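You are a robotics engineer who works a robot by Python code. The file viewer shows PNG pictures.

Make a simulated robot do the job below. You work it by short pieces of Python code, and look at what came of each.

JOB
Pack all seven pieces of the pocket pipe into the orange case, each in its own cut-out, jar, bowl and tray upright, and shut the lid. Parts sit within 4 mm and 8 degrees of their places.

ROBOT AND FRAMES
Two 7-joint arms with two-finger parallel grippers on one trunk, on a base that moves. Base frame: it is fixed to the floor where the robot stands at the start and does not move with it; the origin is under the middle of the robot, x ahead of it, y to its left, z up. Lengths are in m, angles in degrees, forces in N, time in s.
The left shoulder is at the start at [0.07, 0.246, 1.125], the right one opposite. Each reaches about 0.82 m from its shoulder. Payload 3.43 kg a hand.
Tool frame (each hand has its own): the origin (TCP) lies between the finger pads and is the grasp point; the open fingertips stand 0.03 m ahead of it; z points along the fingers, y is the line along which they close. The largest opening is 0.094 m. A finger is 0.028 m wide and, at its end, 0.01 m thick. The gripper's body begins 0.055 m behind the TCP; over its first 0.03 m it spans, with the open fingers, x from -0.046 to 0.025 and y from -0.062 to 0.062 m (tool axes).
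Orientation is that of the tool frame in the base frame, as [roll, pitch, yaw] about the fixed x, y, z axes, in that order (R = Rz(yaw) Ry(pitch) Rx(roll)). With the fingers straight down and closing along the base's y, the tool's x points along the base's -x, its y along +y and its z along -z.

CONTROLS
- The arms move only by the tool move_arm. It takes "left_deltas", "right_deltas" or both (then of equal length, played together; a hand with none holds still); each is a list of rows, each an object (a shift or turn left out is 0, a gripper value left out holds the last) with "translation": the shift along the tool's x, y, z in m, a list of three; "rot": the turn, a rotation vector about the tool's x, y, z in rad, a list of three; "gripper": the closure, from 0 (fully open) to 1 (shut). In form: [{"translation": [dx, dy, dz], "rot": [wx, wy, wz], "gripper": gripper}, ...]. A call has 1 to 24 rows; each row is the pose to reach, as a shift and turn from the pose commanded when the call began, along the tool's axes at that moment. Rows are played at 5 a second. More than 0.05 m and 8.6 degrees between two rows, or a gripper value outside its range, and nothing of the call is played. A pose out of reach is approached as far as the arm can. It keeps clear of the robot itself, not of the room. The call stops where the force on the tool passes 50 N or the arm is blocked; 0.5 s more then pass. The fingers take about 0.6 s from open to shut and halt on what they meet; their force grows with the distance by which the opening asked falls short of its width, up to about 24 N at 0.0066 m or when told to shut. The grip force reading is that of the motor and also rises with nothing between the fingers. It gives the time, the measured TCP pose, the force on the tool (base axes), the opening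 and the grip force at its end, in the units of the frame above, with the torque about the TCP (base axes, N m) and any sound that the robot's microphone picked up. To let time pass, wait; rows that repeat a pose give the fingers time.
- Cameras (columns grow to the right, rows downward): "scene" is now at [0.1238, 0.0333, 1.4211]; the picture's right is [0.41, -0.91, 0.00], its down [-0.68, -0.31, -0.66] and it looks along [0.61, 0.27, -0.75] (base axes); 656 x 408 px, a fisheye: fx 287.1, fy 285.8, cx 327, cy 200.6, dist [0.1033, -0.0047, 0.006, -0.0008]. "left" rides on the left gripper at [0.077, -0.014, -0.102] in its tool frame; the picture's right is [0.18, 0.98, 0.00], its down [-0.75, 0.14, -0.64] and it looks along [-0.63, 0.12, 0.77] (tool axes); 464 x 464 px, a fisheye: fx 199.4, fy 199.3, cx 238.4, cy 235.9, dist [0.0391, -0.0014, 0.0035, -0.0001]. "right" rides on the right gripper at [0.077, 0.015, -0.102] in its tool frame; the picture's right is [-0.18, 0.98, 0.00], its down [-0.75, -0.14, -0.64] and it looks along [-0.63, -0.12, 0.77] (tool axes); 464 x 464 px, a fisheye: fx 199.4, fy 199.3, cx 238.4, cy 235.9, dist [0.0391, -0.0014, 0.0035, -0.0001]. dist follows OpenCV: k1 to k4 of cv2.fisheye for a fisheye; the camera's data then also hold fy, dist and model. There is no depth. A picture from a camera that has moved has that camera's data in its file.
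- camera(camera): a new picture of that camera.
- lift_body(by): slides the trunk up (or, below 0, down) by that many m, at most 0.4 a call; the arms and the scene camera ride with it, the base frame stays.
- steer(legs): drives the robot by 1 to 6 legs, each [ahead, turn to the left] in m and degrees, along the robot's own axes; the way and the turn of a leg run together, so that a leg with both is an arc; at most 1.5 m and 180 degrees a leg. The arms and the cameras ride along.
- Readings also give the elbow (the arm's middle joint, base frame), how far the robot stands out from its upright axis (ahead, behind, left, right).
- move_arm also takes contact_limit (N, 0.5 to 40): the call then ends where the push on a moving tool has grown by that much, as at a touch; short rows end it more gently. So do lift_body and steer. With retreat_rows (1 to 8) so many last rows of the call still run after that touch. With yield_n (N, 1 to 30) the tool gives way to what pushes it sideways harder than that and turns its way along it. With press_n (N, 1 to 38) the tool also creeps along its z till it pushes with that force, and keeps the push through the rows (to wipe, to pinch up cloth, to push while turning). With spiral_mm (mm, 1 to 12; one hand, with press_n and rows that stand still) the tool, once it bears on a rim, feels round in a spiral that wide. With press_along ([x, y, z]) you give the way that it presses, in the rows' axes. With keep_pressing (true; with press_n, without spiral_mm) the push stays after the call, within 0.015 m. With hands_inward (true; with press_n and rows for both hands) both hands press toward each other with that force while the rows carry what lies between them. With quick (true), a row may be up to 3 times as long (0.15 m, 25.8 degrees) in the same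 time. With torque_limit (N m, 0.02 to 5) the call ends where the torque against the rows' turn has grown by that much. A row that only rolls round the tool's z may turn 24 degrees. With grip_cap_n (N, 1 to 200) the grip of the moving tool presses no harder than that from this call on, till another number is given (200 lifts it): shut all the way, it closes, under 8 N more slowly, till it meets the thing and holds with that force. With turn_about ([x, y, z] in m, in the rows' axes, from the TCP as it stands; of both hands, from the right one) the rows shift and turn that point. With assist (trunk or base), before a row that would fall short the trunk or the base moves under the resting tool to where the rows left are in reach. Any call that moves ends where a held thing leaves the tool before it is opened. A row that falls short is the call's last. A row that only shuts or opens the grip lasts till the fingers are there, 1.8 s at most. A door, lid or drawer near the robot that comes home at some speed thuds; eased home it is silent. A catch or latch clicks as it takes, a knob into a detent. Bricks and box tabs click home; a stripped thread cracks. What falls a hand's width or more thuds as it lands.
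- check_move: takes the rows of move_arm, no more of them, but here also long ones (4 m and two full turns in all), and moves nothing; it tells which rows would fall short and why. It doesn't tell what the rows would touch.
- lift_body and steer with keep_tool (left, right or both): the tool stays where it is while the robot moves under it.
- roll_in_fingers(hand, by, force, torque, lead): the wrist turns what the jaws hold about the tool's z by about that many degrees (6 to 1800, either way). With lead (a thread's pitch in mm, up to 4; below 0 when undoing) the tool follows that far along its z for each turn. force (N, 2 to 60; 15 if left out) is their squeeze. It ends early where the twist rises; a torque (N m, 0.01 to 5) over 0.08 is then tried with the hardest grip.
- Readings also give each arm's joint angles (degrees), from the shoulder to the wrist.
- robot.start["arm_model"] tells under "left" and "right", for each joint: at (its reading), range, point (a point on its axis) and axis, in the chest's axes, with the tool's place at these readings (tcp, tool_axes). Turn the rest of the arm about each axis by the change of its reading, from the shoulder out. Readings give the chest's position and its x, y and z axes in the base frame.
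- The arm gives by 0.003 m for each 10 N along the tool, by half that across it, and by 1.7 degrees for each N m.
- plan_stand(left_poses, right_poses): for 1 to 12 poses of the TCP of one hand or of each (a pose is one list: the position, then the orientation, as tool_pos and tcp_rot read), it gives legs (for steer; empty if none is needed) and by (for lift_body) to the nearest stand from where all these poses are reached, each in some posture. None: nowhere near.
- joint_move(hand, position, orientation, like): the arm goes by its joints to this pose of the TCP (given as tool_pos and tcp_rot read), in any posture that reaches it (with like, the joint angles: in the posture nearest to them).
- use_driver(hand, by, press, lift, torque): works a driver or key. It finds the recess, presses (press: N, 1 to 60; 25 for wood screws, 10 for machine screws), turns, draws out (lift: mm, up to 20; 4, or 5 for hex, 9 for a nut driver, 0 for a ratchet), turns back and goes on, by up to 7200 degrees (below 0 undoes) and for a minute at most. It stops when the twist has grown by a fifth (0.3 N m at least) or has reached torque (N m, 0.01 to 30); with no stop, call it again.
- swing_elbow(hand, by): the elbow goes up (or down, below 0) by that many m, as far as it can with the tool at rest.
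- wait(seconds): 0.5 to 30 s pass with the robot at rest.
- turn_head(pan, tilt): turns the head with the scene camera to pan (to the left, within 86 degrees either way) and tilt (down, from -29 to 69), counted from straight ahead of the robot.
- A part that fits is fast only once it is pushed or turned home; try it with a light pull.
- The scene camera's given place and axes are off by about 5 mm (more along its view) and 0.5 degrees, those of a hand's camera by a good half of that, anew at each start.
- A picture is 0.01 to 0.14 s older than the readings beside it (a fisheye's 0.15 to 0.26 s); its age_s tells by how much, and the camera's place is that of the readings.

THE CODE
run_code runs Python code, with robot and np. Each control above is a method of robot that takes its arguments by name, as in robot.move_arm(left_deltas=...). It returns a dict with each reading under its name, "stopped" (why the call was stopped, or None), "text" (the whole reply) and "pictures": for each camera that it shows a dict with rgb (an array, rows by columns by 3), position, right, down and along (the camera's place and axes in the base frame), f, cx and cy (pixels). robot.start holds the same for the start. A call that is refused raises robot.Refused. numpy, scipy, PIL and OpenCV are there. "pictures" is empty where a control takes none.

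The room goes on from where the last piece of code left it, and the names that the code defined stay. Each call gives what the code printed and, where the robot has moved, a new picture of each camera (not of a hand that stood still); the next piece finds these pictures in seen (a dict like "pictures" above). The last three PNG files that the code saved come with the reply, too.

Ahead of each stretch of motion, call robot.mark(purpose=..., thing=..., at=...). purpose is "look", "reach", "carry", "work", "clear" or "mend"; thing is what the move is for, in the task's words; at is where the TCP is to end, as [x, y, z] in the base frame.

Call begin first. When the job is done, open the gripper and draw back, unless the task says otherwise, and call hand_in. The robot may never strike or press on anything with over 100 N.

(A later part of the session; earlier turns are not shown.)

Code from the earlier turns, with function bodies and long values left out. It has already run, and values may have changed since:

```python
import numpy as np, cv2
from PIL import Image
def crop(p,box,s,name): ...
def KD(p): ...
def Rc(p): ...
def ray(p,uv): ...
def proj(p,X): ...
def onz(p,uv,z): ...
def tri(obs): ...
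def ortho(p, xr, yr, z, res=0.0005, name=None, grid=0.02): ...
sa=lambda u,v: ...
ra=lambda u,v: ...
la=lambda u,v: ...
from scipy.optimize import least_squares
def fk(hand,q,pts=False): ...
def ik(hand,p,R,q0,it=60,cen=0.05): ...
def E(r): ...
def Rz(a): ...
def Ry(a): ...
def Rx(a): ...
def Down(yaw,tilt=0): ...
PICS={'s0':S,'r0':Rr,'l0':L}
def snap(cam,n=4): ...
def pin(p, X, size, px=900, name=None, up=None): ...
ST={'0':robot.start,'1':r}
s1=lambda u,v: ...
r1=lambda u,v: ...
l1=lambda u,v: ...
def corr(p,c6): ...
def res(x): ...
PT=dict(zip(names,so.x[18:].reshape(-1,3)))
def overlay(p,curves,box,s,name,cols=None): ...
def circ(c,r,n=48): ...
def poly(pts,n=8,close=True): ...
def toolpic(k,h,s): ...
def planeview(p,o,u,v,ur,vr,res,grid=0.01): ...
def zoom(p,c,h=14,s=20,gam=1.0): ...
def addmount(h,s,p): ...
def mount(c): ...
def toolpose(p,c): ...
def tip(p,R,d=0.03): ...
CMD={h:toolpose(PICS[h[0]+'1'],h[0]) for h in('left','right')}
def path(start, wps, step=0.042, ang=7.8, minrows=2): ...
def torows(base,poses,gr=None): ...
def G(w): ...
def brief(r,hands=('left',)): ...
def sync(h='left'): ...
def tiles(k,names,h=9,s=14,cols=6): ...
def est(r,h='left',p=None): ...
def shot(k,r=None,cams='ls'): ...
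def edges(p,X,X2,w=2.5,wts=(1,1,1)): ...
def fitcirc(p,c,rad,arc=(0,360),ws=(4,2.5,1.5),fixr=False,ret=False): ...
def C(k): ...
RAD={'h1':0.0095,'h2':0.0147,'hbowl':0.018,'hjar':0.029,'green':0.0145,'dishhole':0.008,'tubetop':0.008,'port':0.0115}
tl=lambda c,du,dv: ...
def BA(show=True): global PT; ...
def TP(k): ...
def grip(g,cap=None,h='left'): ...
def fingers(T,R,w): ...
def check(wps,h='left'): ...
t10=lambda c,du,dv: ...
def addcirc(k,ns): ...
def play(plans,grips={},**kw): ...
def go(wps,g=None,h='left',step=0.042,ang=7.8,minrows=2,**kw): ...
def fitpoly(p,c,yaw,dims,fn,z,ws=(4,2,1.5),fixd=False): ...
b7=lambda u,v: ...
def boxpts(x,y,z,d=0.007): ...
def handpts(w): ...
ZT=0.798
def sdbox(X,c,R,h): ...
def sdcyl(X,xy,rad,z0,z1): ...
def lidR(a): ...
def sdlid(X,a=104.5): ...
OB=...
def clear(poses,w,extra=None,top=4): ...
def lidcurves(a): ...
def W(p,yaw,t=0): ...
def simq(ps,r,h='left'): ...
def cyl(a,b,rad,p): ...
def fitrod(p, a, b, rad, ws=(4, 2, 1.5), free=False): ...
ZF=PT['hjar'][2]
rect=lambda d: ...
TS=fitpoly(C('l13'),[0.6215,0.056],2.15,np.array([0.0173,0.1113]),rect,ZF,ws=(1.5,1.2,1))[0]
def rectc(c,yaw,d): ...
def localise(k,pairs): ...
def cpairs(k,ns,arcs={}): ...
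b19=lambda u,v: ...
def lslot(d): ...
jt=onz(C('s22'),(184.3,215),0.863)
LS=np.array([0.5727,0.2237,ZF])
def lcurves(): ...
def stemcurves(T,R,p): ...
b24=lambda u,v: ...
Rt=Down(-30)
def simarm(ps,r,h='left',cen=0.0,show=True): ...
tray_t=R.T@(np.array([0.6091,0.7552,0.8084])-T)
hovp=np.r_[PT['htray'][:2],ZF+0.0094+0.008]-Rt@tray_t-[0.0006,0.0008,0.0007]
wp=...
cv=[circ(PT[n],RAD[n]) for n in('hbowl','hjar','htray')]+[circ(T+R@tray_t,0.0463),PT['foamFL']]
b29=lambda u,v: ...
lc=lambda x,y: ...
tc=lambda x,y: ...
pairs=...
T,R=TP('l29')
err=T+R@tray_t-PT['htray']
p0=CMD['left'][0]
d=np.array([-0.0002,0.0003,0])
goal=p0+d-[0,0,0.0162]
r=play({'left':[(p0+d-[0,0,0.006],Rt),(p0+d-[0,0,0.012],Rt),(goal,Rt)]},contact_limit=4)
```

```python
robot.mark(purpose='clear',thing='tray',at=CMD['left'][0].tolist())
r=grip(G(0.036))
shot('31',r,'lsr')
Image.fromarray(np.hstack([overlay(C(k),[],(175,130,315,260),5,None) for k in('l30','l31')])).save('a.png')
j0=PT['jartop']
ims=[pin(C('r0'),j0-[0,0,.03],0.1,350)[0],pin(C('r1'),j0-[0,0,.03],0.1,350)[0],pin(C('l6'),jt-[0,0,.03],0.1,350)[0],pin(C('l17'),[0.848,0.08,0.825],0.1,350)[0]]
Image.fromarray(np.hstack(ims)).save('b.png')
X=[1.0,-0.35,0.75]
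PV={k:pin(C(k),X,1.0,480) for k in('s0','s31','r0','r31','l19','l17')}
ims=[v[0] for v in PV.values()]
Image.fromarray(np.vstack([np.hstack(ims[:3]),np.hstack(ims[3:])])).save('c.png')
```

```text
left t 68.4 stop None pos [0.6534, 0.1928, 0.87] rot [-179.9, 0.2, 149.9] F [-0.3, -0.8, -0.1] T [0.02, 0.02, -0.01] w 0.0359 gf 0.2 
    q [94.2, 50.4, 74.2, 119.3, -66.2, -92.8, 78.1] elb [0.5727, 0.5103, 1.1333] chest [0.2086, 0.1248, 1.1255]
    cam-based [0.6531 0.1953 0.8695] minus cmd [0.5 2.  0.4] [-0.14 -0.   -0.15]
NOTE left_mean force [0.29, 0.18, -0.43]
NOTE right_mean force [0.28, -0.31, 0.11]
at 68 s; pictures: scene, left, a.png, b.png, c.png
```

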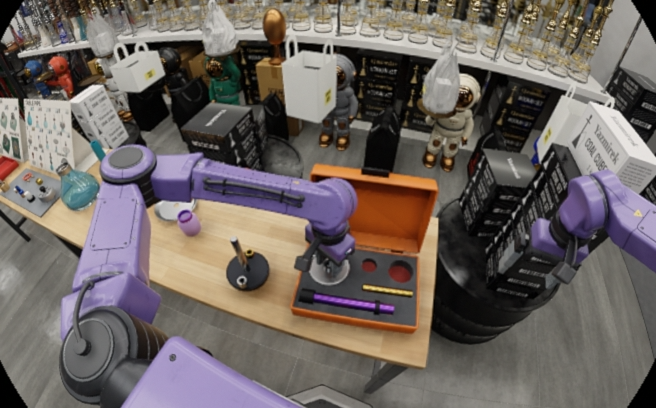

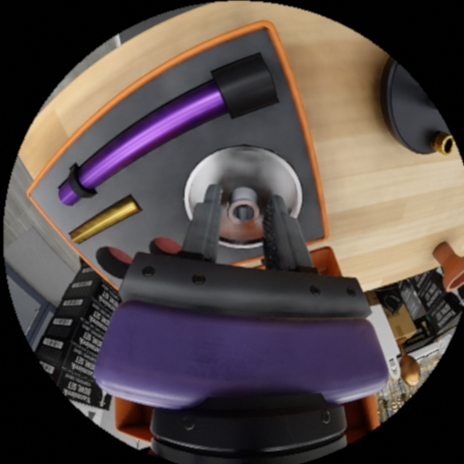

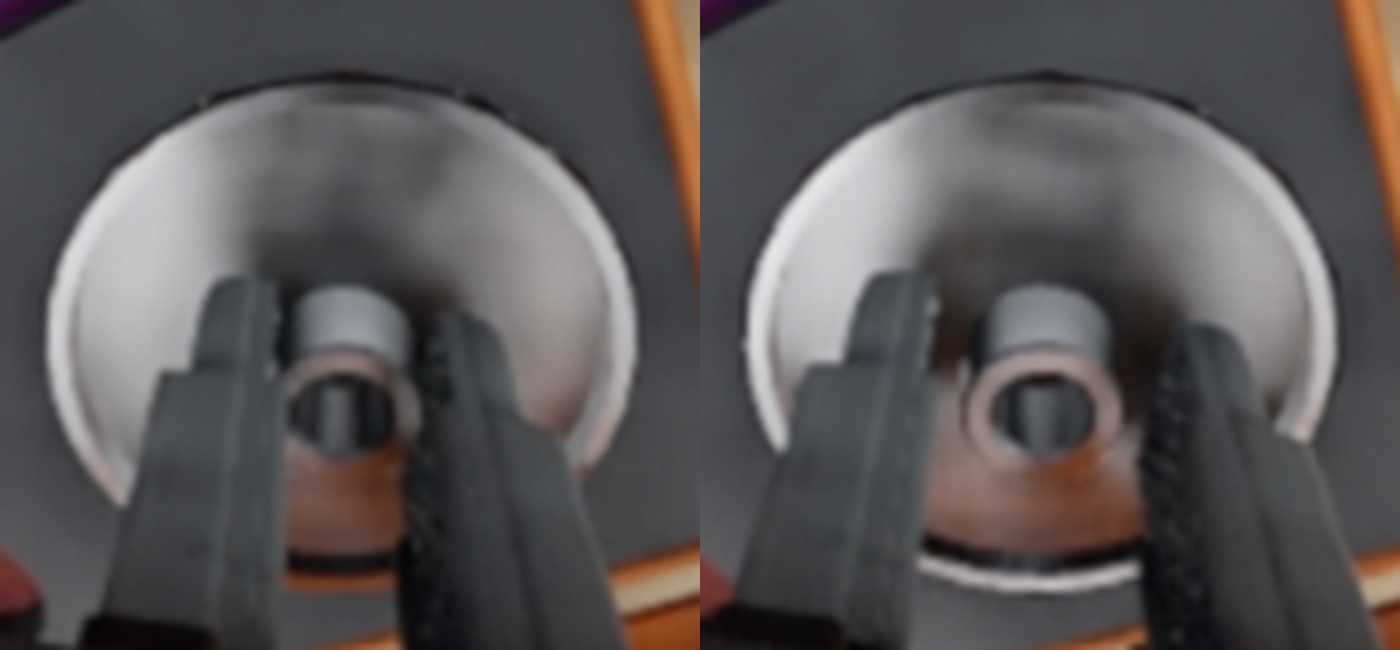

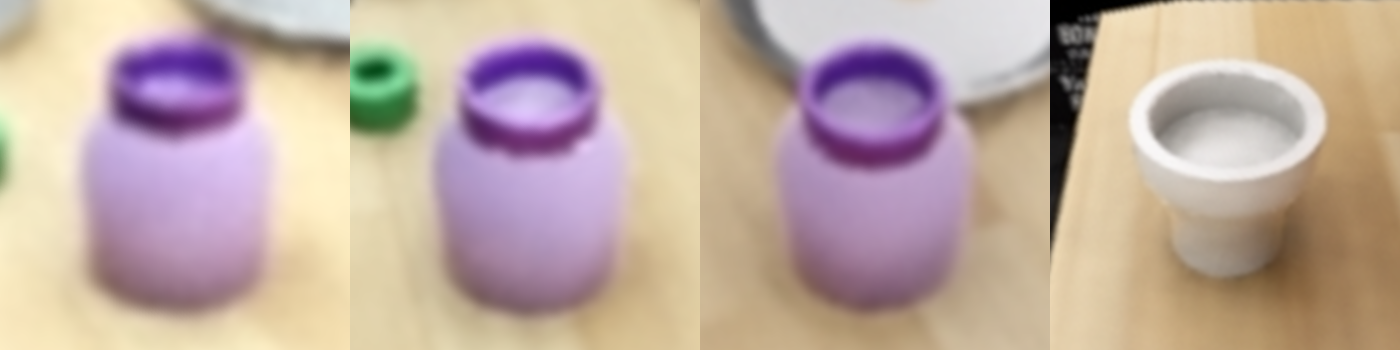

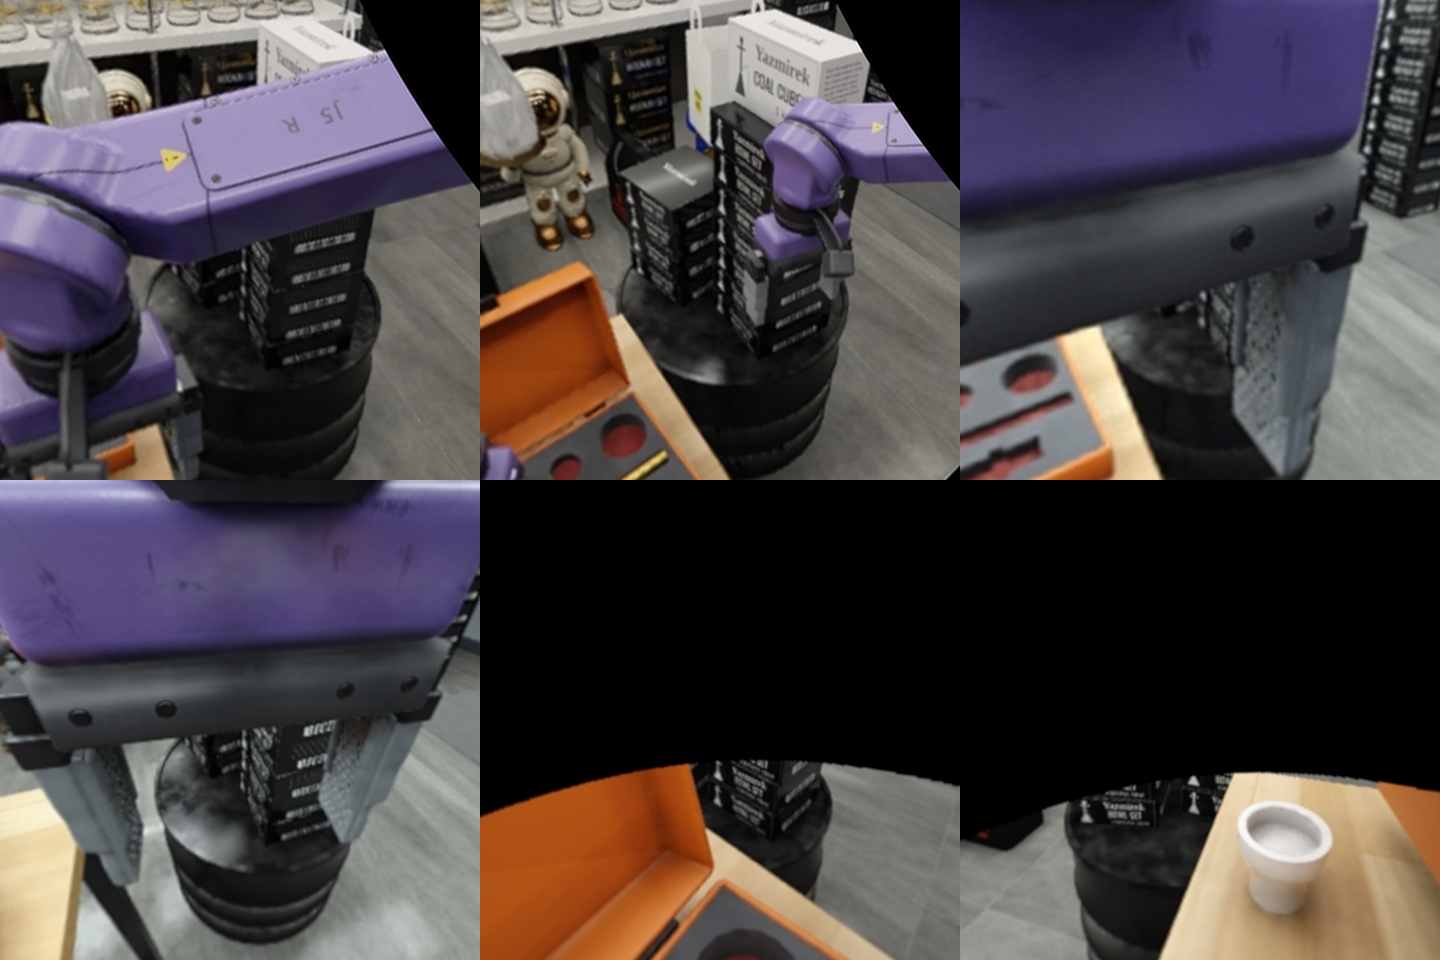

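```python
pv=lambda k,u,v:(C(k),PV[k][1][v%480,u%480])
print('stack near corner',tri([pv('s0',267,365),pv('s31',762,355),pv('r31',274,843),pv('l19',773,838)]))
print('stack far-left corner',tri([pv('s0',246,320),pv('s31',718,312),pv('l19',718,812)]))
OB['stack']=lambda X:sdbox(X,np.array([1.05,-0.52,0.9]),np.eye(3),np.array([0.16,0.1,0.35]))
wb=np.array([0.848,0.080,0.848])
for k in('l16','l17'): print(fitcirc(C(k),wb,0.026,arc=(150,390),ws=(2,1.2,1)), fitcirc(C(k),[wb[0],wb[1],0.799],0.0165,arc=(20,150),ws=(2,1.2,1)))
OBs=dict(OB); OB.pop('wbowl')
OB['jar']=lambda X:np.minimum(sdcyl(X,PT['hjar'][:2],0.028,ZT,0.862),sdcyl(X,PT['hjar'][:2],0.02,ZT,0.874))
for y in(-75,-65,-55):
    for t in(-35,-45,-55):
        P_=W(wb+Rz(y)@[-0.011,0,-0.011],y,t); o=[]
        for hd in(10,18,25):
            ch=np.array([0.208,0.125,1.125]); q,e,mg=ik('right',Rz(-hd)@(P_[0]-ch),Rz(-hd)@P_[1],[110,40,50,70,60,95,-100],cen=0.02); o.append((hd,round(e,3),round(q[3]),round(mg)))
        print(y,t,clear([P_],0.066,top=2),o)
for t in(-35,-45,-55):
    for y in(-90,-110,-130,-150,-170):
        P_=W(np.r_[PT['hbowl'][:2],0.870]+Rz(y)@[-0.011,0,-0.011],y,t); hd=18
        q,e,mg=ik('right',Rz(-hd)@(P_[0]-ch),Rz(-hd)@P_[1],[130,40,50,100,80,80,-60],cen=0.02)
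        print('put',y,t,clear([P_],0.058,top=3),q.round(0),round(e,3))
OB=OBs
```

```text
stack near corner (array([ 0.8588, -0.3638,  0.5023]), [[1.5, 2.1], [-0.4, 0.0], [3.0, 0.6], [0.1, -0.9]])
stack far-left corner (array([ 1.0381, -0.3811,  0.4696]), [[-1.2, 0.6], [0.8, 1.6], [-2.6, -0.9]])
(array([0.8481, 0.0798, 0.848 ]), np.float64(0.026055744302876344), np.float64(0.09410496849024258)) (array([0.8482, 0.0781, 0.799 ]), np.float64(0.016918301529867622), np.float64(0.09622630890627773))
(array([0.8475, 0.0815, 0.848 ]), np.float64(0.02568873668702904), np.float64(0.09067699012647815)) (array([0.8476, 0.0791, 0.799 ]), np.float64(0.01669951177743589), np.float64(0.09793286450455452))
-75 -35 [('cam-lid', -16, 0), ('wrist-lid', -4, 0)] [(10, np.float64(0.0), 59, 57), (18, np.float64(0.0), 72, 61), (25, np.float64(0.0), 81, 59)]
-75 -45 [('cam-lid', -9, 0), ('body-lid', -2, 0)] [(10, np.float64(0.0), 54, 52), (18, np.float64(0.0), 68, 53), (25, np.float64(0.0), 77, 49)]
-75 -55 [('cam-lid', -1, 0), ('body-lid', 6, 0)] [(10, np.float64(0.0), 48, 46), (18, np.float64(0.0), 62, 47), (25, np.float64(0.0), 72, 41)]
-65 -35 [('cam-lid', -15, 0), ('body-lid', 1, 0)] [(10, np.float64(0.0), 49, 47), (18, np.float64(0.0), 64, 59), (25, np.float64(0.0), 74, 59)]
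-65 -45 [('cam-lid', -4, 0), ('body-lid', 10, 0)] [(10, np.float64(0.0), 40, 38), (18, np.float64(0.0), 58, 50), (25, np.float64(0.0), 68, 52)]
-65 -55 [('cam-lid', 9, 0), ('body-lid', 17, 0)] [(10, np.float64(0.0), 25, 23), (18, np.float64(0.0), 50, 40), (25, np.float64(0.0), 61, 42)]
-55 -35 [('cam-lid', -13, 0), ('body-lid', 10, 0)] [(10, np.float64(0.0), 37, 35), (18, np.float64(0.0), 56, 44), (25, np.float64(0.0), 68, 48)]
-55 -45 [('cam-lid', 2, 0), ('body-lid', 19, 0)] [(10, np.float64(0.003), 11, 9), (18, np.float64(0.0), 46, 34), (25, np.float64(0.0), 59, 38)]
-55 -55 [('cam-lid', 18, 0), ('finger-lid', 21, 0)] [(10, np.float64(0.038), 20, 17), (18, np.float64(0.0), 31, 21), (25, np.float64(0.0), 49, 28)]
put -90 -35 [('finger-case', 13, 0), ('finger-lid', 14, 0), ('body-lid', 24, 0)] [106.  70.  57. 124.  89.  47. -41.] 0.0
put -110 -35 [('finger-case', 13, 0), ('finger-lid', 17, 0), ('finger-jar', 28, 0)] [110.  71.  52. 132.  64.  43.   1.] 0.0
put -130 -35 [('finger-case', 13, 0), ('finger-jar', 17, 0), ('finger-lid', 21, 0)] [111.  68.  51. 137.  38.  53.  38.] 0.0
put -150 -35 [('finger-jar', 8, 0), ('finger-case', 13, 0), ('finger-lid', 26, 0)] [111.  59.  51. 139.  24.  69.  64.] 0.0
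put -170 -35 [('finger-jar', 6, 0), ('finger-case', 13, 0), ('finger-lid', 33, 0)] [111.  48.  52. 137.  22.  85.  83.] 0.0
put -90 -45 [('finger-case', 11, 0), ('body-jar', 13, 0), ('finger-lid', 14, 0)] [100.  76.  59. 124. 101.  38. -53.] 0.0
put -110 -45 [('finger-case', 11, 0), ('body-jar', 13, 0), ('finger-lid', 16, 0)] [107.  78.  50. 133.  61.  30.   3.] 0.0
put -130 -45 [('finger-jar', 10, 0), ('finger-case', 11, 0), ('body-jar', 13, 0)] [105.  74.  50. 140.  20.  46.  48.] 0.0
put -150 -45 [('finger-jar', 3, 0), ('finger-case', 11, 0), ('body-jar', 26, 0)] [105.  63.  50. 143.   3.  71.  72.] 0.0
put -170 -45 [('finger-jar', 3, 0), ('finger-case', 11, 0), ('finger-lid', 35, 0)] [107.  47.  50. 140.   3.  94.  88.] 0.0
put -90 -55 [('body-jar', -4, 0), ('body-lid', 10, 0), ('finger-case', 10, 0)] [ 88.  79.  67. 122. 121.  32. -74.] 0.0
put -110 -55 [('body-jar', -4, 0), ('finger-jar', 9, 0), ('finger-case', 10, 0)] [102.  82.  49. 133.  58.  15.   5.] 0.0
put -130 -55 [('finger-jar', 2, 0), ('body-jar', 4, 0), ('finger-case', 10, 0)] [ 96.  79.  52. 141.  -3.  39.  64.] 0.0
put -150 -55 [('finger-jar', -1, 0), ('finger-case', 10, 0), ('body-jar', 21, 0)] [ 96.  65.  50. 144. -19.  74.  78.] 0.001
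put -170 -55 [('finger-jar', 0, 0), ('finger-case', 10, 0), ('body-case', 32, 0)] [101.  44.  48. 141. -18. 106.  89.] 0.0
at 68 s; pictures: none, as the robot has not moved
```

```python
OBs=dict(OB); OB.pop('wbowl')
OB['jar']=lambda X:np.min([sdcyl(X,PT['hjar'][:2],0.028,ZT,0.855),sdcyl(X,PT['hjar'][:2],0.025,ZT,0.863),sdcyl(X,PT['hjar'][:2],0.02,ZT,0.874)],0)
def BW(c,y,t): return W(np.array(c)+Rz(y)@[-0.009*np.sign(-t),0,-0.007],y,t)
for y,t in[(-55,-50),(-50,-50),(-45,-50),(-40,-50),(-35,-45),(-25,-45),(-55,-55),(-50,-55),(-60,-60),(125,35),(135,30),(135,35),(145,25),(145,30)]:
    P_=BW(wb,y,t); o=[]
    for hd,dz in((18,0),(25,0),(25,-0.08),(30,0)):
        ch=np.array([0.208,0.125,1.125+dz]); q,e,mg=ik('right',Rz(-hd)@(P_[0]-ch),Rz(-hd)@P_[1],[110,40,50,70,60,95,-100 if t<0 else 80],cen=0.02); o.append((hd,float(round(e,3)),round(q[3]),round(q[5]),round(mg)))
    print(y,t,clear([P_],0.066,top=2),o)
for t in(-50,-55):
    for y in(-90,-100,-115,-130,-145,-180):
        P_=BW(np.r_[PT['hbowl'][:2],0.870],y,t); hd=25; ch=np.array([0.208,0.125,1.125])
        q,e,mg=ik('right',Rz(-hd)@(P_[0]-ch),Rz(-hd)@P_[1],[130,40,50,100,80,80,-60],cen=0.02)
        print('put',y,t,clear([P_],0.058,top=3),q.round(0),round(e,3))
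OB=OBs
```

```text
-55 -50 [('cam-lid', 11, 0), ('finger-lid', 20, 0)] [(18, 0.0, 40, 109, 28), (25, 0.0, 55, 102, 33), (25, 0.0, 61, 106, 38), (30, 0.0, 62, 99, 34)]
-50 -50 [('cam-lid', 15, 0), ('finger-lid', 21, 0)] [(18, 0.0, 30, 118, 17), (25, 0.0, 49, 109, 25), (25, 0.0, 56, 113, 30), (30, 0.0, 57, 105, 28)]
-45 -50 [('cam-lid', 19, 0), ('finger-lid', 22, 0)] [(18, 0.008, 11, 133, 0), (25, 0.0, 42, 116, 16), (25, 0.0, 51, 120, 22), (30, 0.0, 52, 112, 20)]
-40 -50 [('cam-lid', 22, 0), ('finger-lid', 24, 0)] [(18, 0.027, 24, 126, 4), (25, 0.0, 35, 124, 6), (25, 0.0, 45, 127, 12), (30, 0.0, 47, 118, 12)]
-35 -45 [('cam-lid', 15, 0), ('finger-lid', 25, 0)] [(18, 0.023, 23, 127, 0), (25, 0.0, 38, 122, 6), (25, 0.0, 46, 127, 9), (30, 0.0, 49, 117, 11)]
-25 -45 [('cam-lid', 20, 0), ('finger-lid', 30, 0)] [(18, 0.13, 10, 140, 0), (25, 0.089, 22, 137, 0), (25, 0.061, 35, 140, 0), (30, 0.029, 40, 128, 0)]
-55 -55 [('cam-lid', 19, 0), ('finger-lid', 21, 0)] [(18, 0.0, 31, 116, 20), (25, 0.0, 49, 107, 28), (25, 0.0, 57, 110, 34), (30, 0.0, 57, 103, 30)]
-50 -55 [('finger-lid', 22, 0), ('cam-lid', 24, 0)] [(18, 0.002, 11, 132, 2), (25, 0.0, 42, 115, 19), (25, 0.0, 52, 117, 26), (30, 0.0, 52, 111, 22)]
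-60 -60 [('finger-lid', 20, 0), ('cam-lid', 21, 0)] [(18, 0.0, 35, 112, 25), (25, 0.0, 51, 104, 31), (25, 0.0, 60, 105, 38), (30, 0.0, 58, 100, 31)]
125 35 [('body-lid', -2, 0), ('finger-lid', 17, 0)] [(18, 0.0, 56, 95, 54), (25, 0.0, 68, 91, 60), (25, 0.0, 71, 98, 61), (30, 0.0, 74, 88, 59)]
135 30 [('body-lid', -2, 0), ('finger-lid', 19, 0)] [(18, 0.0, 53, 99, 51), (25, 0.0, 66, 95, 64), (25, 0.0, 69, 103, 61), (30, 0.0, 72, 93, 64)]
135 35 [('body-lid', 4, 0), ('finger-lid', 21, 0)] [(18, 0.0, 47, 104, 45), (25, 0.0, 61, 99, 59), (25, 0.0, 65, 106, 58), (30, 0.0, 68, 96, 60)]
145 25 [('body-lid', -2, 0), ('finger-lid', 22, 0)] [(18, 0.0, 53, 101, 51), (25, 0.0, 66, 97, 64), (25, 0.0, 68, 106, 58), (30, 0.0, 73, 95, 68)]
145 30 [('body-lid', 5, 0), ('finger-lid', 24, 0)] [(18, 0.0, 46, 107, 44), (25, 0.0, 60, 102, 58), (25, 0.0, 63, 110, 54), (30, 0.0, 68, 99, 65)]
put -90 -50 [('body-jar', 8, 0), ('body-lid', 13, 0), ('finger-case', 15, 0)] [111.  93.  47. 129. 104.  38. -62.] 0.0
put -100 -50 [('body-jar', 8, 0), ('finger-case', 15, 0), ('finger-lid', 16, 0)] [111.  97.  45. 134.  86.  32. -38.] 0.0
put -115 -50 [('body-jar', 8, 0), ('finger-jar', 14, 0), ('finger-case', 15, 0)] [111.  99.  42. 142.  47.  31.   7.] 0.0
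put -130 -50 [('finger-jar', 7, 0), ('body-jar', 12, 0), ('finger-case', 15, 0)] [110.  95.  39. 144.  11.  43.  45.] 0.042
put -145 -50 [('finger-jar', 2, 0), ('finger-case', 15, 0), ('body-jar', 23, 0)] [107.  84.  40. 144.  -9.  66.  66.] 0.082
put -180 -50 [('finger-jar', 7, 0), ('finger-case', 15, 0), ('finger-lid', 44, 0)] [110.  44.  43. 144.  -5. 113.  97.] 0.0
put -90 -55 [('body-jar', 0, 0), ('body-lid', 11, 0), ('finger-case', 14, 0)] [112.  95.  43. 128. 115.  35. -73.] 0.0
put -100 -55 [('body-jar', 0, 0), ('finger-case', 14, 0), ('finger-lid', 15, 0)] [112.  99.  42. 133.  97.  27. -49.] 0.0
put -115 -55 [('body-jar', 0, 0), ('finger-jar', 10, 0), ('finger-case', 14, 0)] [110. 101.  40. 141.  45.  23.   8.] 0.0
put -130 -55 [('finger-jar', 4, 0), ('body-jar', 8, 0), ('finger-case', 14, 0)] [110.  97.  35. 144.  -0.  38.  52.] 0.042
put -145 -55 [('finger-jar', 1, 0), ('finger-case', 14, 0), ('body-jar', 20, 0)] [104.  85.  38. 144. -21.  65.  72.] 0.085
put -180 -55 [('finger-jar', 7, 0), ('finger-case', 14, 0), ('body-case', 36, 0)] [109.  40.  41. 143. -13. 119.  98.] 0.0
at 68 s; pictures: none, as the robot has not moved
```

```python
jt=np.array([0.694,0.5945,0.863])
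wp=[W([0.654,0.197,0.885],-30),W([0.672,0.29,0.96],-30),W([0.69,0.42,0.975],-30),W([jt[0],jt[1]-0.025,0.93],-30),W([jt[0],jt[1],0.882],-30)]
ps=path(CMD['left'],wp); cl=clear(ps,0.074,top=6); print(len(ps),cl); simarm(ps,r)
assert min(c[1] for c in cl if c[0] not in('finger-case','finger-jar'))>=18
robot.mark(purpose='reach',thing='jar',at=[jt[0],jt[1],0.862])
r=go(wp,g=[None,None,G(0.05),G(0.074)])
shot('32',r,'ls')
cv=[circ(jt,0.019),circ([jt[0],jt[1],0.84],0.0275),circ([jt[0],jt[1],0.803],0.0275)]
Image.fromarray(np.hstack([overlay(C('l32'),x,(185,125,305,245),6,None) for x in(cv,[])])).save('b.png')
overlay(C('s32'),[circ(PT['htray']+[0,0,0.001],0.046)],(285,230,430,340),8,'a.png');
```

```text
15 [('finger-case', 17, 0), ('finger-jar', 18, 14), ('finger-lid', 38, 0), ('body-lid', 38, 2), ('finger-post', 44, 7), ('wrist-lid', 66, 0)]
0 [ 96.  51.  75. 120. -63. -95.  79.] 0.0 [0.57 0.51 1.14] {'post': 92, 'lid': 72, 'table': 217}
2 [ 104.   56.   77.  122.  -52. -103.   78.] 0.0 [0.55 0.54 1.17] {'post': 136, 'lid': 108, 'table': 282}
4 [ 110.   68.   78.  122.  -44. -112.   72.] 0.0 [0.5  0.58 1.17] {'post': 158, 'lid': 133, 'table': 307}
6 [ 112.   80.   78.  120.  -41. -119.   63.] 0.0 [0.46 0.61 1.15] {'post': 169, 'lid': 163, 'table': 292}
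8 [ 112.   89.   79.  116.  -41. -124.   52.] 0.0 [0.42 0.63 1.13] {'post': 186, 'lid': 209, 'table': 275}
10 [ 112.   97.   78.  110.  -46. -124.   38.] 0.0 [0.38 0.64 1.12] {'post': 202, 'lid': 257, 'table': 260}
12 [ 111.  101.   73.  104.  -54. -116.   24.] 0.0 [0.36 0.64 1.11] {'post': 208, 'lid': 290, 'table': 251}
14 [ 110.  101.   69.  102.  -59. -109.   18.] 0.0 [0.36 0.64 1.11] {'post': 201, 'lid': 292, 'table': 244}
15 rows: every row is in reach
left t 72.0 stop None pos [0.6947, 0.5946, 0.9115] rot [-180.0, 0.0, 150.1] F [-0.2, 0.3, -0.5] T [0.01, -0.04, 0.0] w 0.0745 gf 0.0 
    q [112.8, 101.3, 67.0, 101.6, -58.8, -110.0, 18.3] elb [0.3619, 0.638, 1.1035] chest [0.2085, 0.1249, 1.1256]
    cam-based [0.6954 0.5968 0.9114] minus cmd [ 1.4  2.3 -0.6] [0.03 0.09 0.05]
at 72 s; pictures: scene, left, b.png, a.png
```

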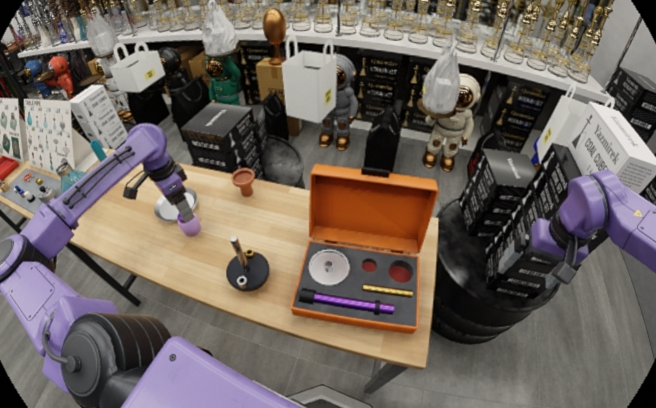

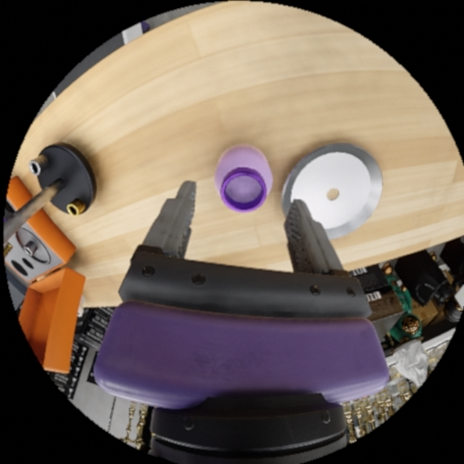

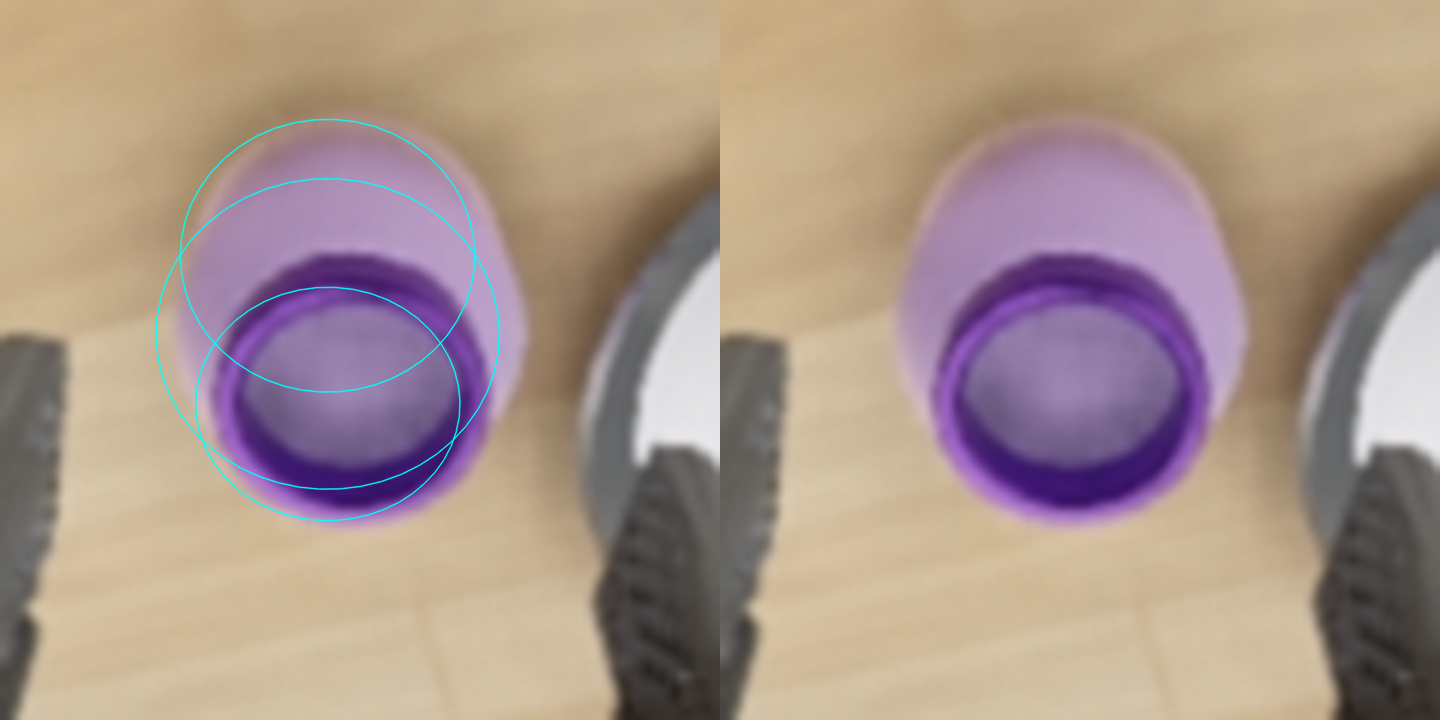

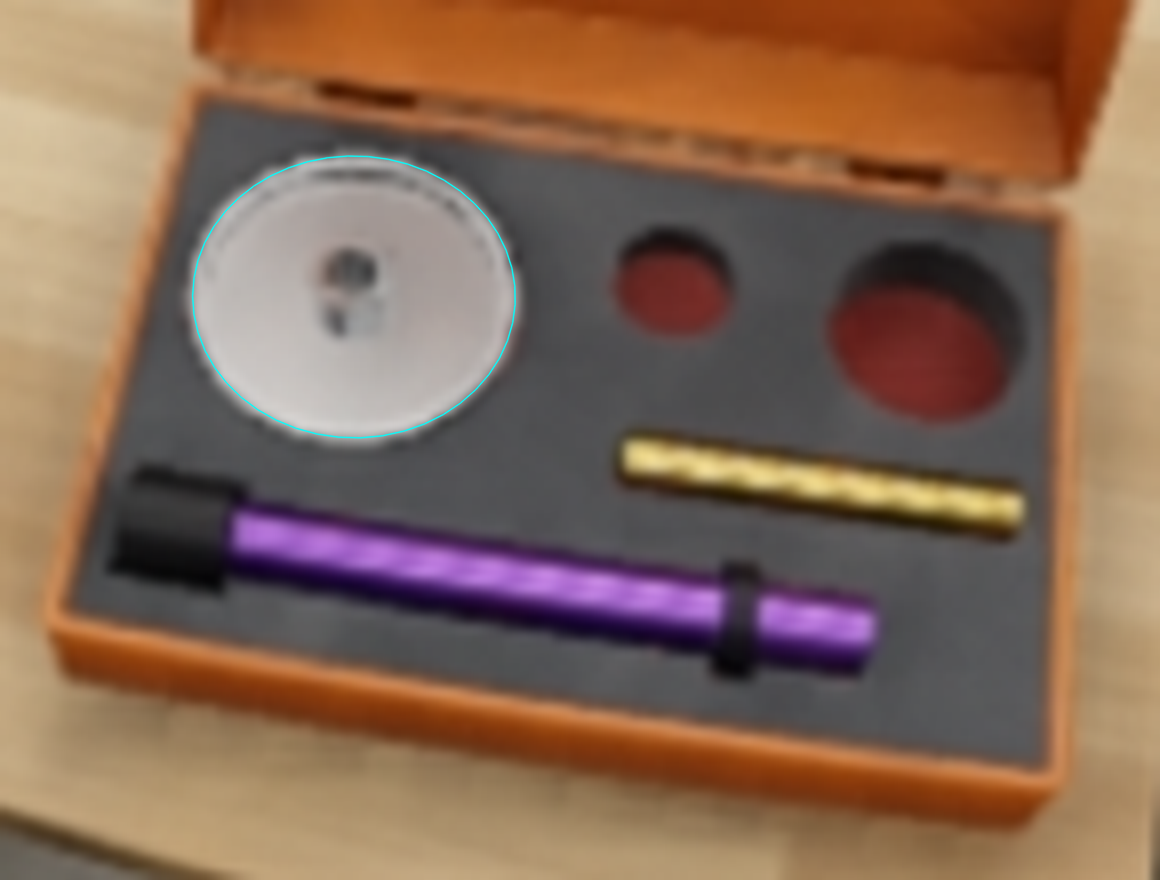

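```python
def fitz(p,c,rad,arc,z0,ws=(3,1.5,1)):
    t=np.radians(np.linspace(*arc,25)); f=lambda z,t:np.stack([c[0]+rad*np.cos(t),c[1]+rad*np.sin(t),z+0*t],1); z=z0
    for w in ws:
        e,n,ok,g=edges(p,f(z,t),f(z,t+0.01),w)
        z=least_squares(lambda y:((proj(p,f(y[0],t))-e)*n).sum(1)[ok],[z],loss='cauchy',f_scale=w/4,x_scale=0.001).x[0]
    return z
print('jar well',fitz(C('l7'),PT['hjar'],0.029,(-95,-15),0.809),fitz(C('l13'),PT['hjar'],0.029,(-130,-50),0.809),fitz(C('l19'),PT['hjar'],0.029,(-110,-10),0.809))
print('bowl well',fitz(C('l7'),PT['hbowl'],0.018,(-70,10),0.821),fitz(C('l13'),PT['hbowl'],0.018,(-130,-50),0.821),fitz(C('l24'),PT['hbowl'],0.018,(-80,-10),0.821))
cj,rad,m=fitcirc(C('l32'),onz(C('l32'),(185+352/6-.5,125+403/6-.5),0.863),0.0197,arc=(-120,60),ws=(2,1.2,1)); print(cj,rad,m)
cj0=onz(C('l32'),(185+352/6-.5,125+405/6-.5),0.863); print(cj0)
cv=[circ(cj,0.0197),circ(cj-[0,0,0.009],0.0197),circ([cj[0],cj[1],0.84],0.028),circ([cj[0],cj[1],0.802],0.0275)]
overlay(C('l32'),cv,(200,135,290,225),10,'b.png')
ims=[]
for k in('r0','r1','s1'):
    c=proj(C(k),j0-[0,0,0.03]).round().astype(int)
    ims.append(overlay(C(k),[circ(j0,0.0197),circ([j0[0],j0[1],0.84],0.028),circ([j0[0],j0[1],0.802],0.028)],(c[0]-20,c[1]-20,c[0]+20,c[1]+20),12,None))
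Image.fromarray(np.hstack(ims)).save('a.png')
```

```text
jar well 0.811910765885909 0.811812408032777 0.811182929022111
bowl well 0.8240634521545958 0.8243061633393554 0.8241255500561044
[0.6936 0.5967 0.863 ] 0.018827035366262797 0.09910227554620102
[0.6944 0.598  0.863 ]
at 72 s; pictures: b.png, a.png
```

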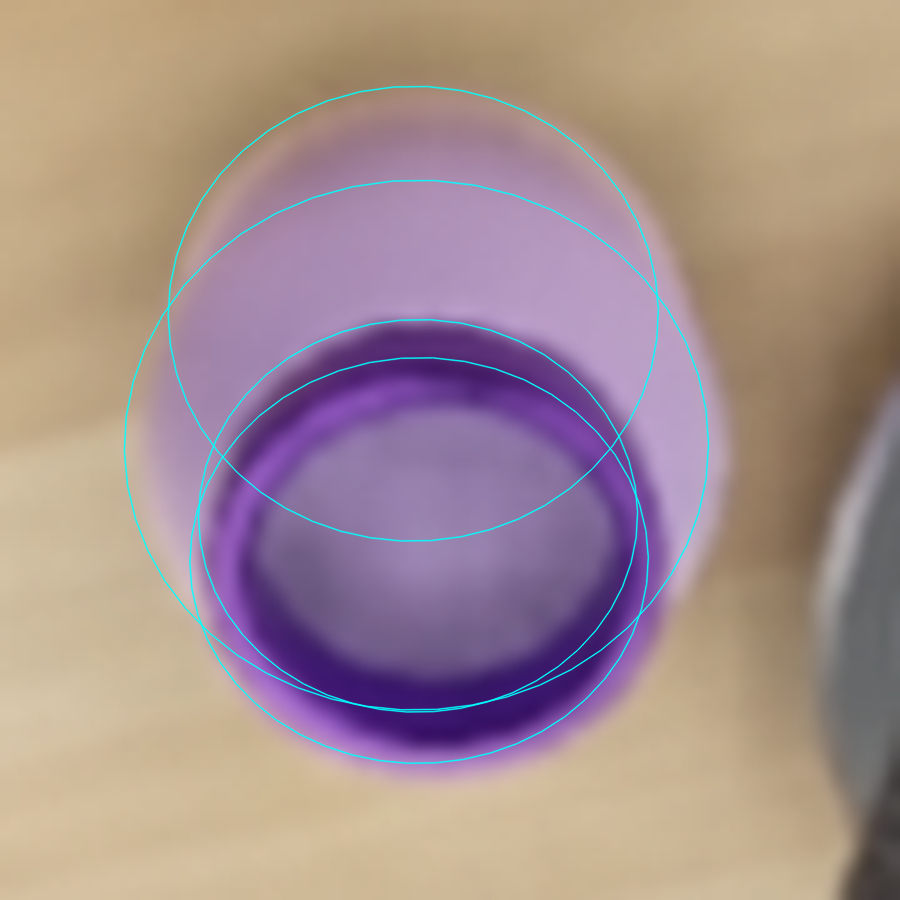

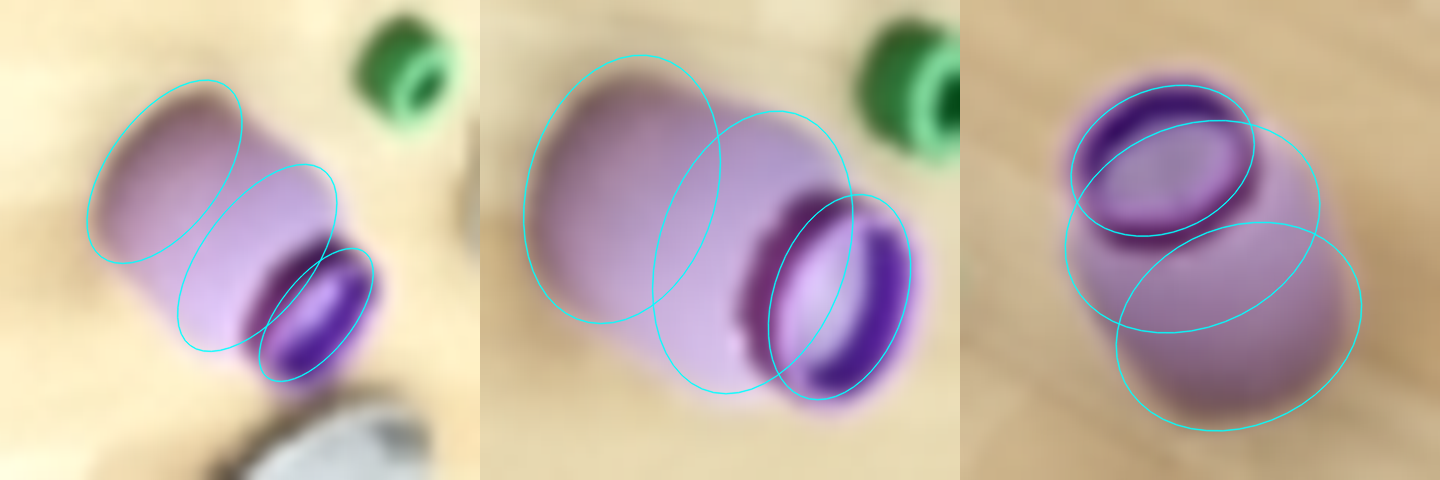

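```python
T,R=TP('l32'); Rj=Down(-30)
goal=np.r_[CMD['left'][0][:2]+(cj0-T)[:2],0.8598]
robot.mark(purpose='reach',thing='jar',at=goal.tolist())
ps=path(CMD['left'],[(goal,Rj)],step=0.028)
assert check([(goal,Rj)])
r=play({'left':ps+[ps[-1]]},{'left':[None]*len(ps)+[1.0]},grip_cap_n=15)
shot('33',r,'ls')
T,R=TP('l33'); cj=np.r_[T[:2],0.863]
def jarcv(cj): return [circ(cj,0.0197),circ(cj,0.0168),circ(cj-[0,0,0.012],0.0197),circ(cj-[0,0,0.023],0.028)]
Image.fromarray(np.hstack([overlay(C('l33'),x,(195,160,295,270),7,None) for x in(jarcv(cj),[])])).save('b.png')
```

```text
4 rows: every row is in reach
left t 74.2 stop None pos [0.6925, 0.5965, 0.8605] rot [-179.9, 0.0, 150.1] F [-0.6, -1.1, 0.6] T [-0.06, 0.0, 0.06] w 0.0551 gf 14.7 
    q [110.6, 100.5, 60.4, 100.1, -65.3, -98.0, 12.3] elb [0.3666, 0.6418, 1.1006] chest [0.2086, 0.1249, 1.1256]
    cam-based [0.6932 0.5981 0.8604] minus cmd [0.3 2.3 0.6] [-0.03  0.07 -0.03]
at 74 s; pictures: scene, left, b.png
```

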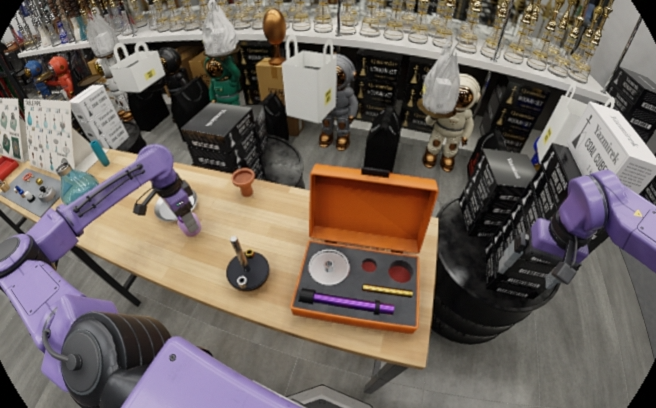

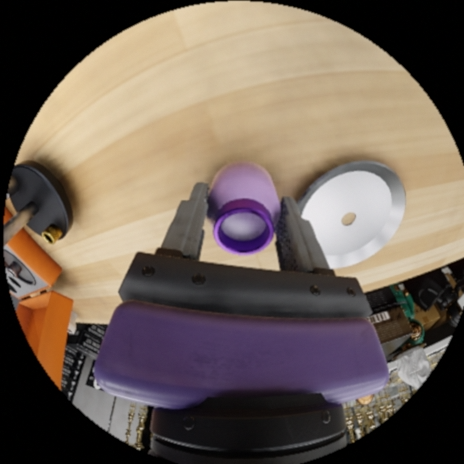

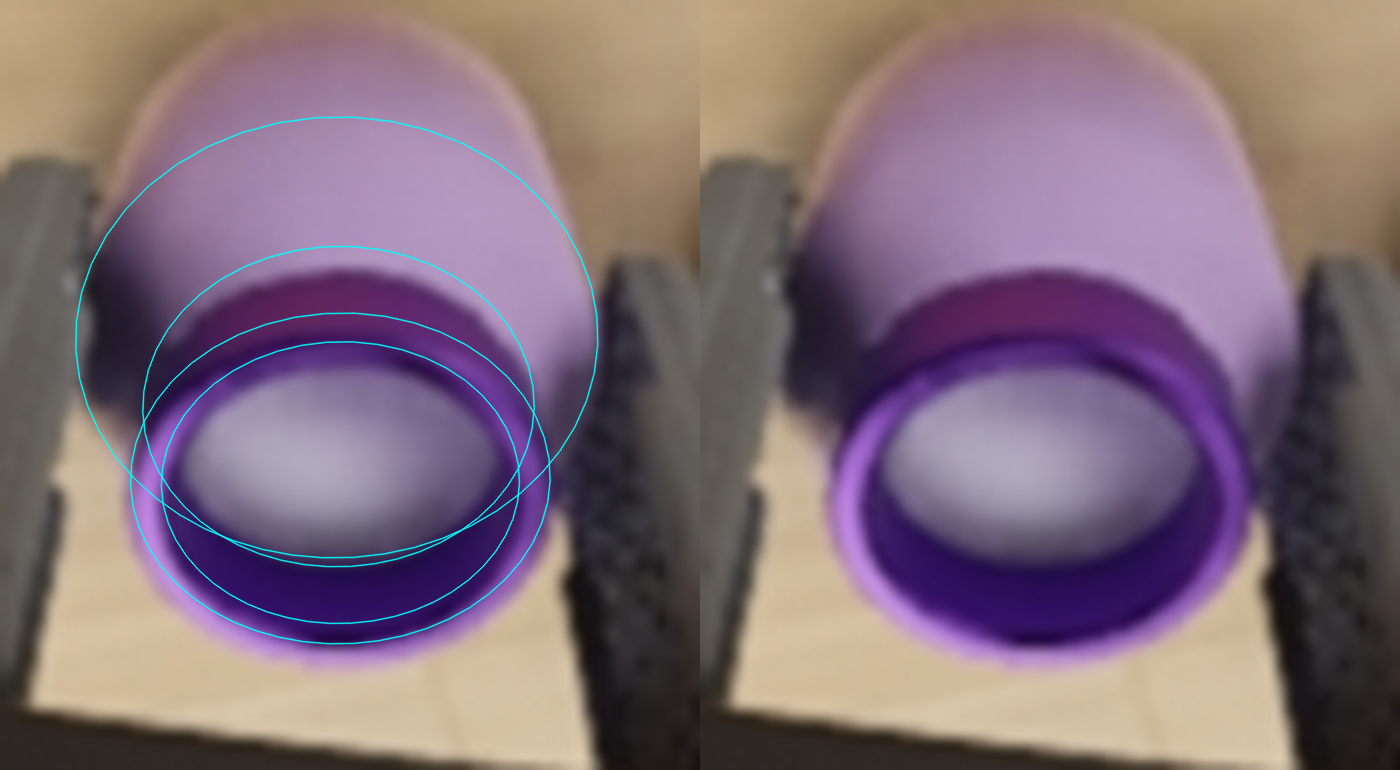

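```python
u33=(195+341/7-.5,160+503/7-.5)
def centre_from_ellipse(p,uv,z,rad):
    c=onz(p,uv,z)
    for _ in range(4):
        q=proj(p,circ(c,rad,200)); c=onz(p,proj(p,c)+np.array(uv)-(q.min(0)+q.max(0))/2,z)
    return c,q.max(0)-q.min(0)
PT['jar2']=np.array([0.6935,0.597,0.865])
Image.fromarray(np.vstack([tiles('l32',['dishhole','port','gport'],14,12,3),tiles('l33',['dishhole','gport','gport'],14,12,3),np.hstack([tiles(k,['jar2'],14,12,1) for k in('l6','s27','s22')])])).save('a.png')
for z in(0.863,0.865,0.867):
    for k,uv in(('l32',(243.2,192.0)),('l33',u33)):
        c,sz=centre_from_ellipse(C(k),uv,z,0.0197); Tk,Rk=TP(k); print(z,k,c,sz,Rk.T@(c-Tk),c+np.mean(est(ST[k[1:]],'left',PICS[k])[2],0)-Tk)
```

```text
0.863 l32 [0.6954 0.5977 0.863 ] [45.6287 40.268 ] [0.0004 0.0009 0.0484] [0.6947 0.5965 0.8635]
0.863 l33 [0.696  0.5972 0.863 ] [59.1259 45.9834] [-0.0029  0.0006 -0.0026] [0.6956 0.5962 0.8629]
0.865 l32 [0.6944 0.598  0.865 ] [46.225  40.7935] [0.0014 0.0006 0.0464] [0.6937 0.5968 0.8655]
0.865 l33 [0.6945 0.5976 0.865 ] [60.2791 46.8759] [-0.0013  0.0003 -0.0046] [0.6941 0.5967 0.8649]
0.867 l32 [0.6935 0.5983 0.867 ] [46.837  41.3328] [0.0024 0.0004 0.0444] [0.6928 0.5971 0.8675]
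0.867 l33 [0.693  0.5981 0.867 ] [61.4778 47.8032] [ 0.0002 -0.0001 -0.0066] [0.6926 0.5972 0.8669]
at 74 s; pictures: a.png
```

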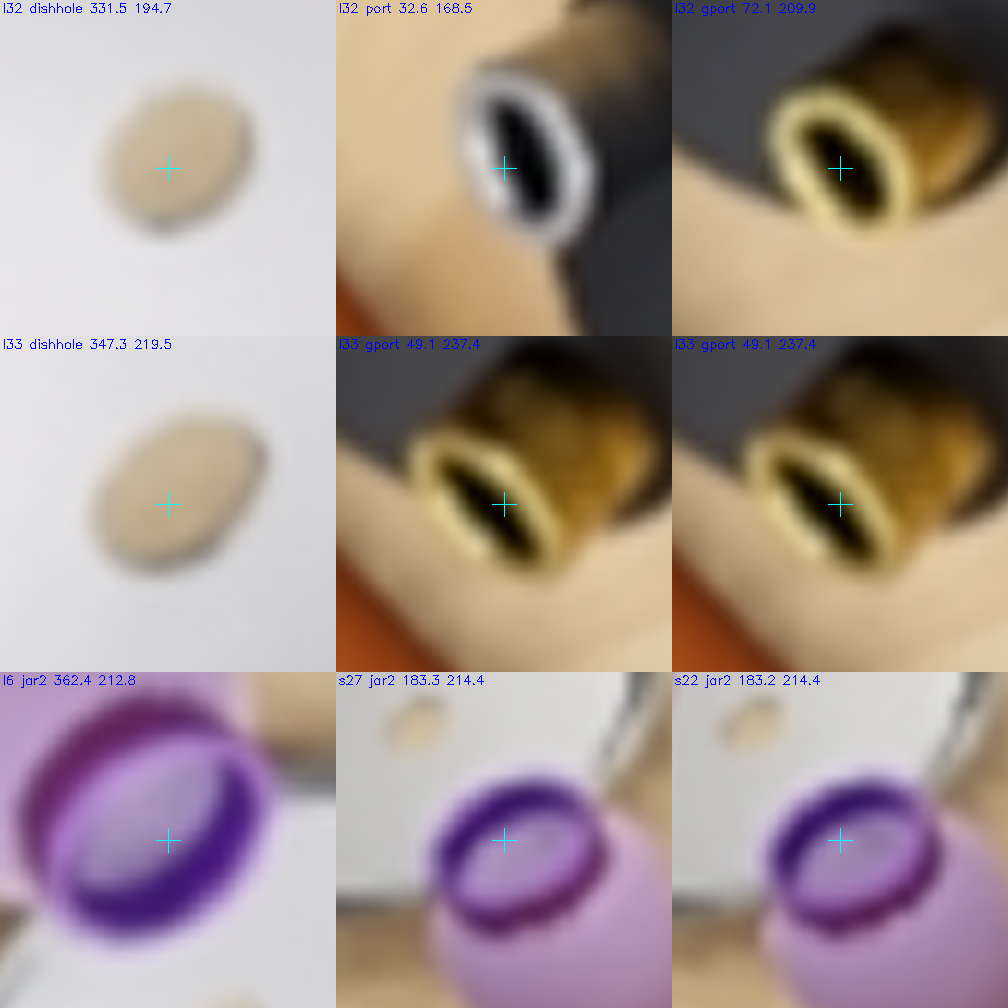

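```python
jar_t=np.array([-0.0007,0.0001,-0.0056]); Rp=Down(-20)
hovp=np.r_[(PT['hjar']-Rp@jar_t)[:2],ZF+0.0614+0.009]-[0.0005,0.001,0.0005]
wp=[W([0.693,0.588,0.885],-30),W([0.69,0.45,0.955],-28),W([0.668,0.27,0.95],-24),W([0.668,0.10,0.93],-21),(hovp+[-0.001,0.01,0.022],Rp),(hovp,Rp)]
OB.pop('jar')
jar_pts=(np.vstack([circ([0,0,z],0.028) for z in(0,0.03,0.0614)]),0)
ps=path(CMD['left'],wp); cl=clear(ps,0.055,jar_pts,top=7); print(len(ps),cl); simarm(ps+[(hovp-[0,0,0.037],Rp)],r)
assert min(c[1] for c in cl if c[0] not in('held-case',))>=18 and check(wp+[(hovp-[0,0,0.037],Rp)])
robot.mark(purpose='carry',thing='jar',at=(hovp-[0,0,0.0365]).tolist())
r=go(wp)
shot('34',r,'lsr')
T,R=TP('l34'); cj=T+R@jar_t
cv=[circ(PT[n],RAD[n]) for n in('hbowl','hjar')]+[circ(cj,0.0197),circ(cj-[0,0,0.06],0.027)]
overlay(C('l34'),cv,(150,50,400,280),5,'b.png');
Image.fromarray(np.hstack([overlay(C('r34'),x,(360,100,450,200),7,None) for x in(cv,[])])).save('a.png')
```

```text
18 [('held-case', 10, 17), ('held-lid', 28, 17), ('body-lid', 35, 17), ('held-post', 37, 7), ('finger-case', 41, 17), ('finger-post', 42, 6), ('finger-lid', 46, 17)]
0 [ 111.  101.   62.  101.  -64. -102.   14.] 0.0 [0.36 0.64 1.1 ] {'post': 185, 'lid': 286, 'table': 209}
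2 [ 113.  100.   71.  106.  -54. -116.   27.] 0.0 [0.37 0.64 1.11] {'post': 198, 'lid': 275, 'table': 249}
4 [ 114.   95.   74.  114.  -47. -122.   44.] 0.0 [0.39 0.64 1.12] {'post': 183, 'lid': 227, 'table': 262}
6 [ 113.   86.   74.  120.  -45. -118.   58.] 0.0 [0.43 0.62 1.14] {'post': 162, 'lid': 172, 'table': 280}
8 [ 113.   75.   74.  123.  -45. -112.   71.] 0.0 [0.48 0.6  1.16] {'post': 153, 'lid': 136, 'table': 300}
10 [ 111.   59.   74.  121.  -46. -105.   81.] 0.0 [0.53 0.55 1.18] {'post': 158, 'lid': 125, 'table': 310}
12 [ 109.   43.   75.  113.  -47. -100.   88.] 0.0 [0.58 0.48 1.19] {'post': 166, 'lid': 119, 'table': 302}
14 [106.  27.  76. 102. -48. -96.  92.] 0.0 [0.61 0.4  1.19] {'post': 169, 'lid': 107, 'table': 285}
16 [101.  18.  75.  93. -52. -93.  92.] 0.0 [0.61 0.36 1.17] {'post': 156, 'lid': 79, 'table': 252}
18 [ 96.  17.  73.  92. -58. -89.  91.] 0.0 [0.62 0.35 1.15] {'post': 131, 'lid': 52, 'table': 204}
19 rows: every row is in reach
18 rows: every row is in reach
left t 78.2 stop None pos [0.6758, 0.0303, 0.909] rot [179.8, 0.2, 159.7] F [0.6, 0.1, -1.2] T [0.0, -0.01, 0.0] w 0.0551 gf 13.5 
    q [99.0, 17.7, 75.8, 92.8, -54.0, -93.7, 92.6] elb [0.617, 0.3553, 1.1638] chest [0.2089, 0.1246, 1.1257]
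    cam-based [0.6752 0.0311 0.9086] minus cmd [ 0.1  1.1 -0.5] [ 0.12 -0.14 -0.15]
at 78 s; pictures: scene, left, b.png, a.png
```

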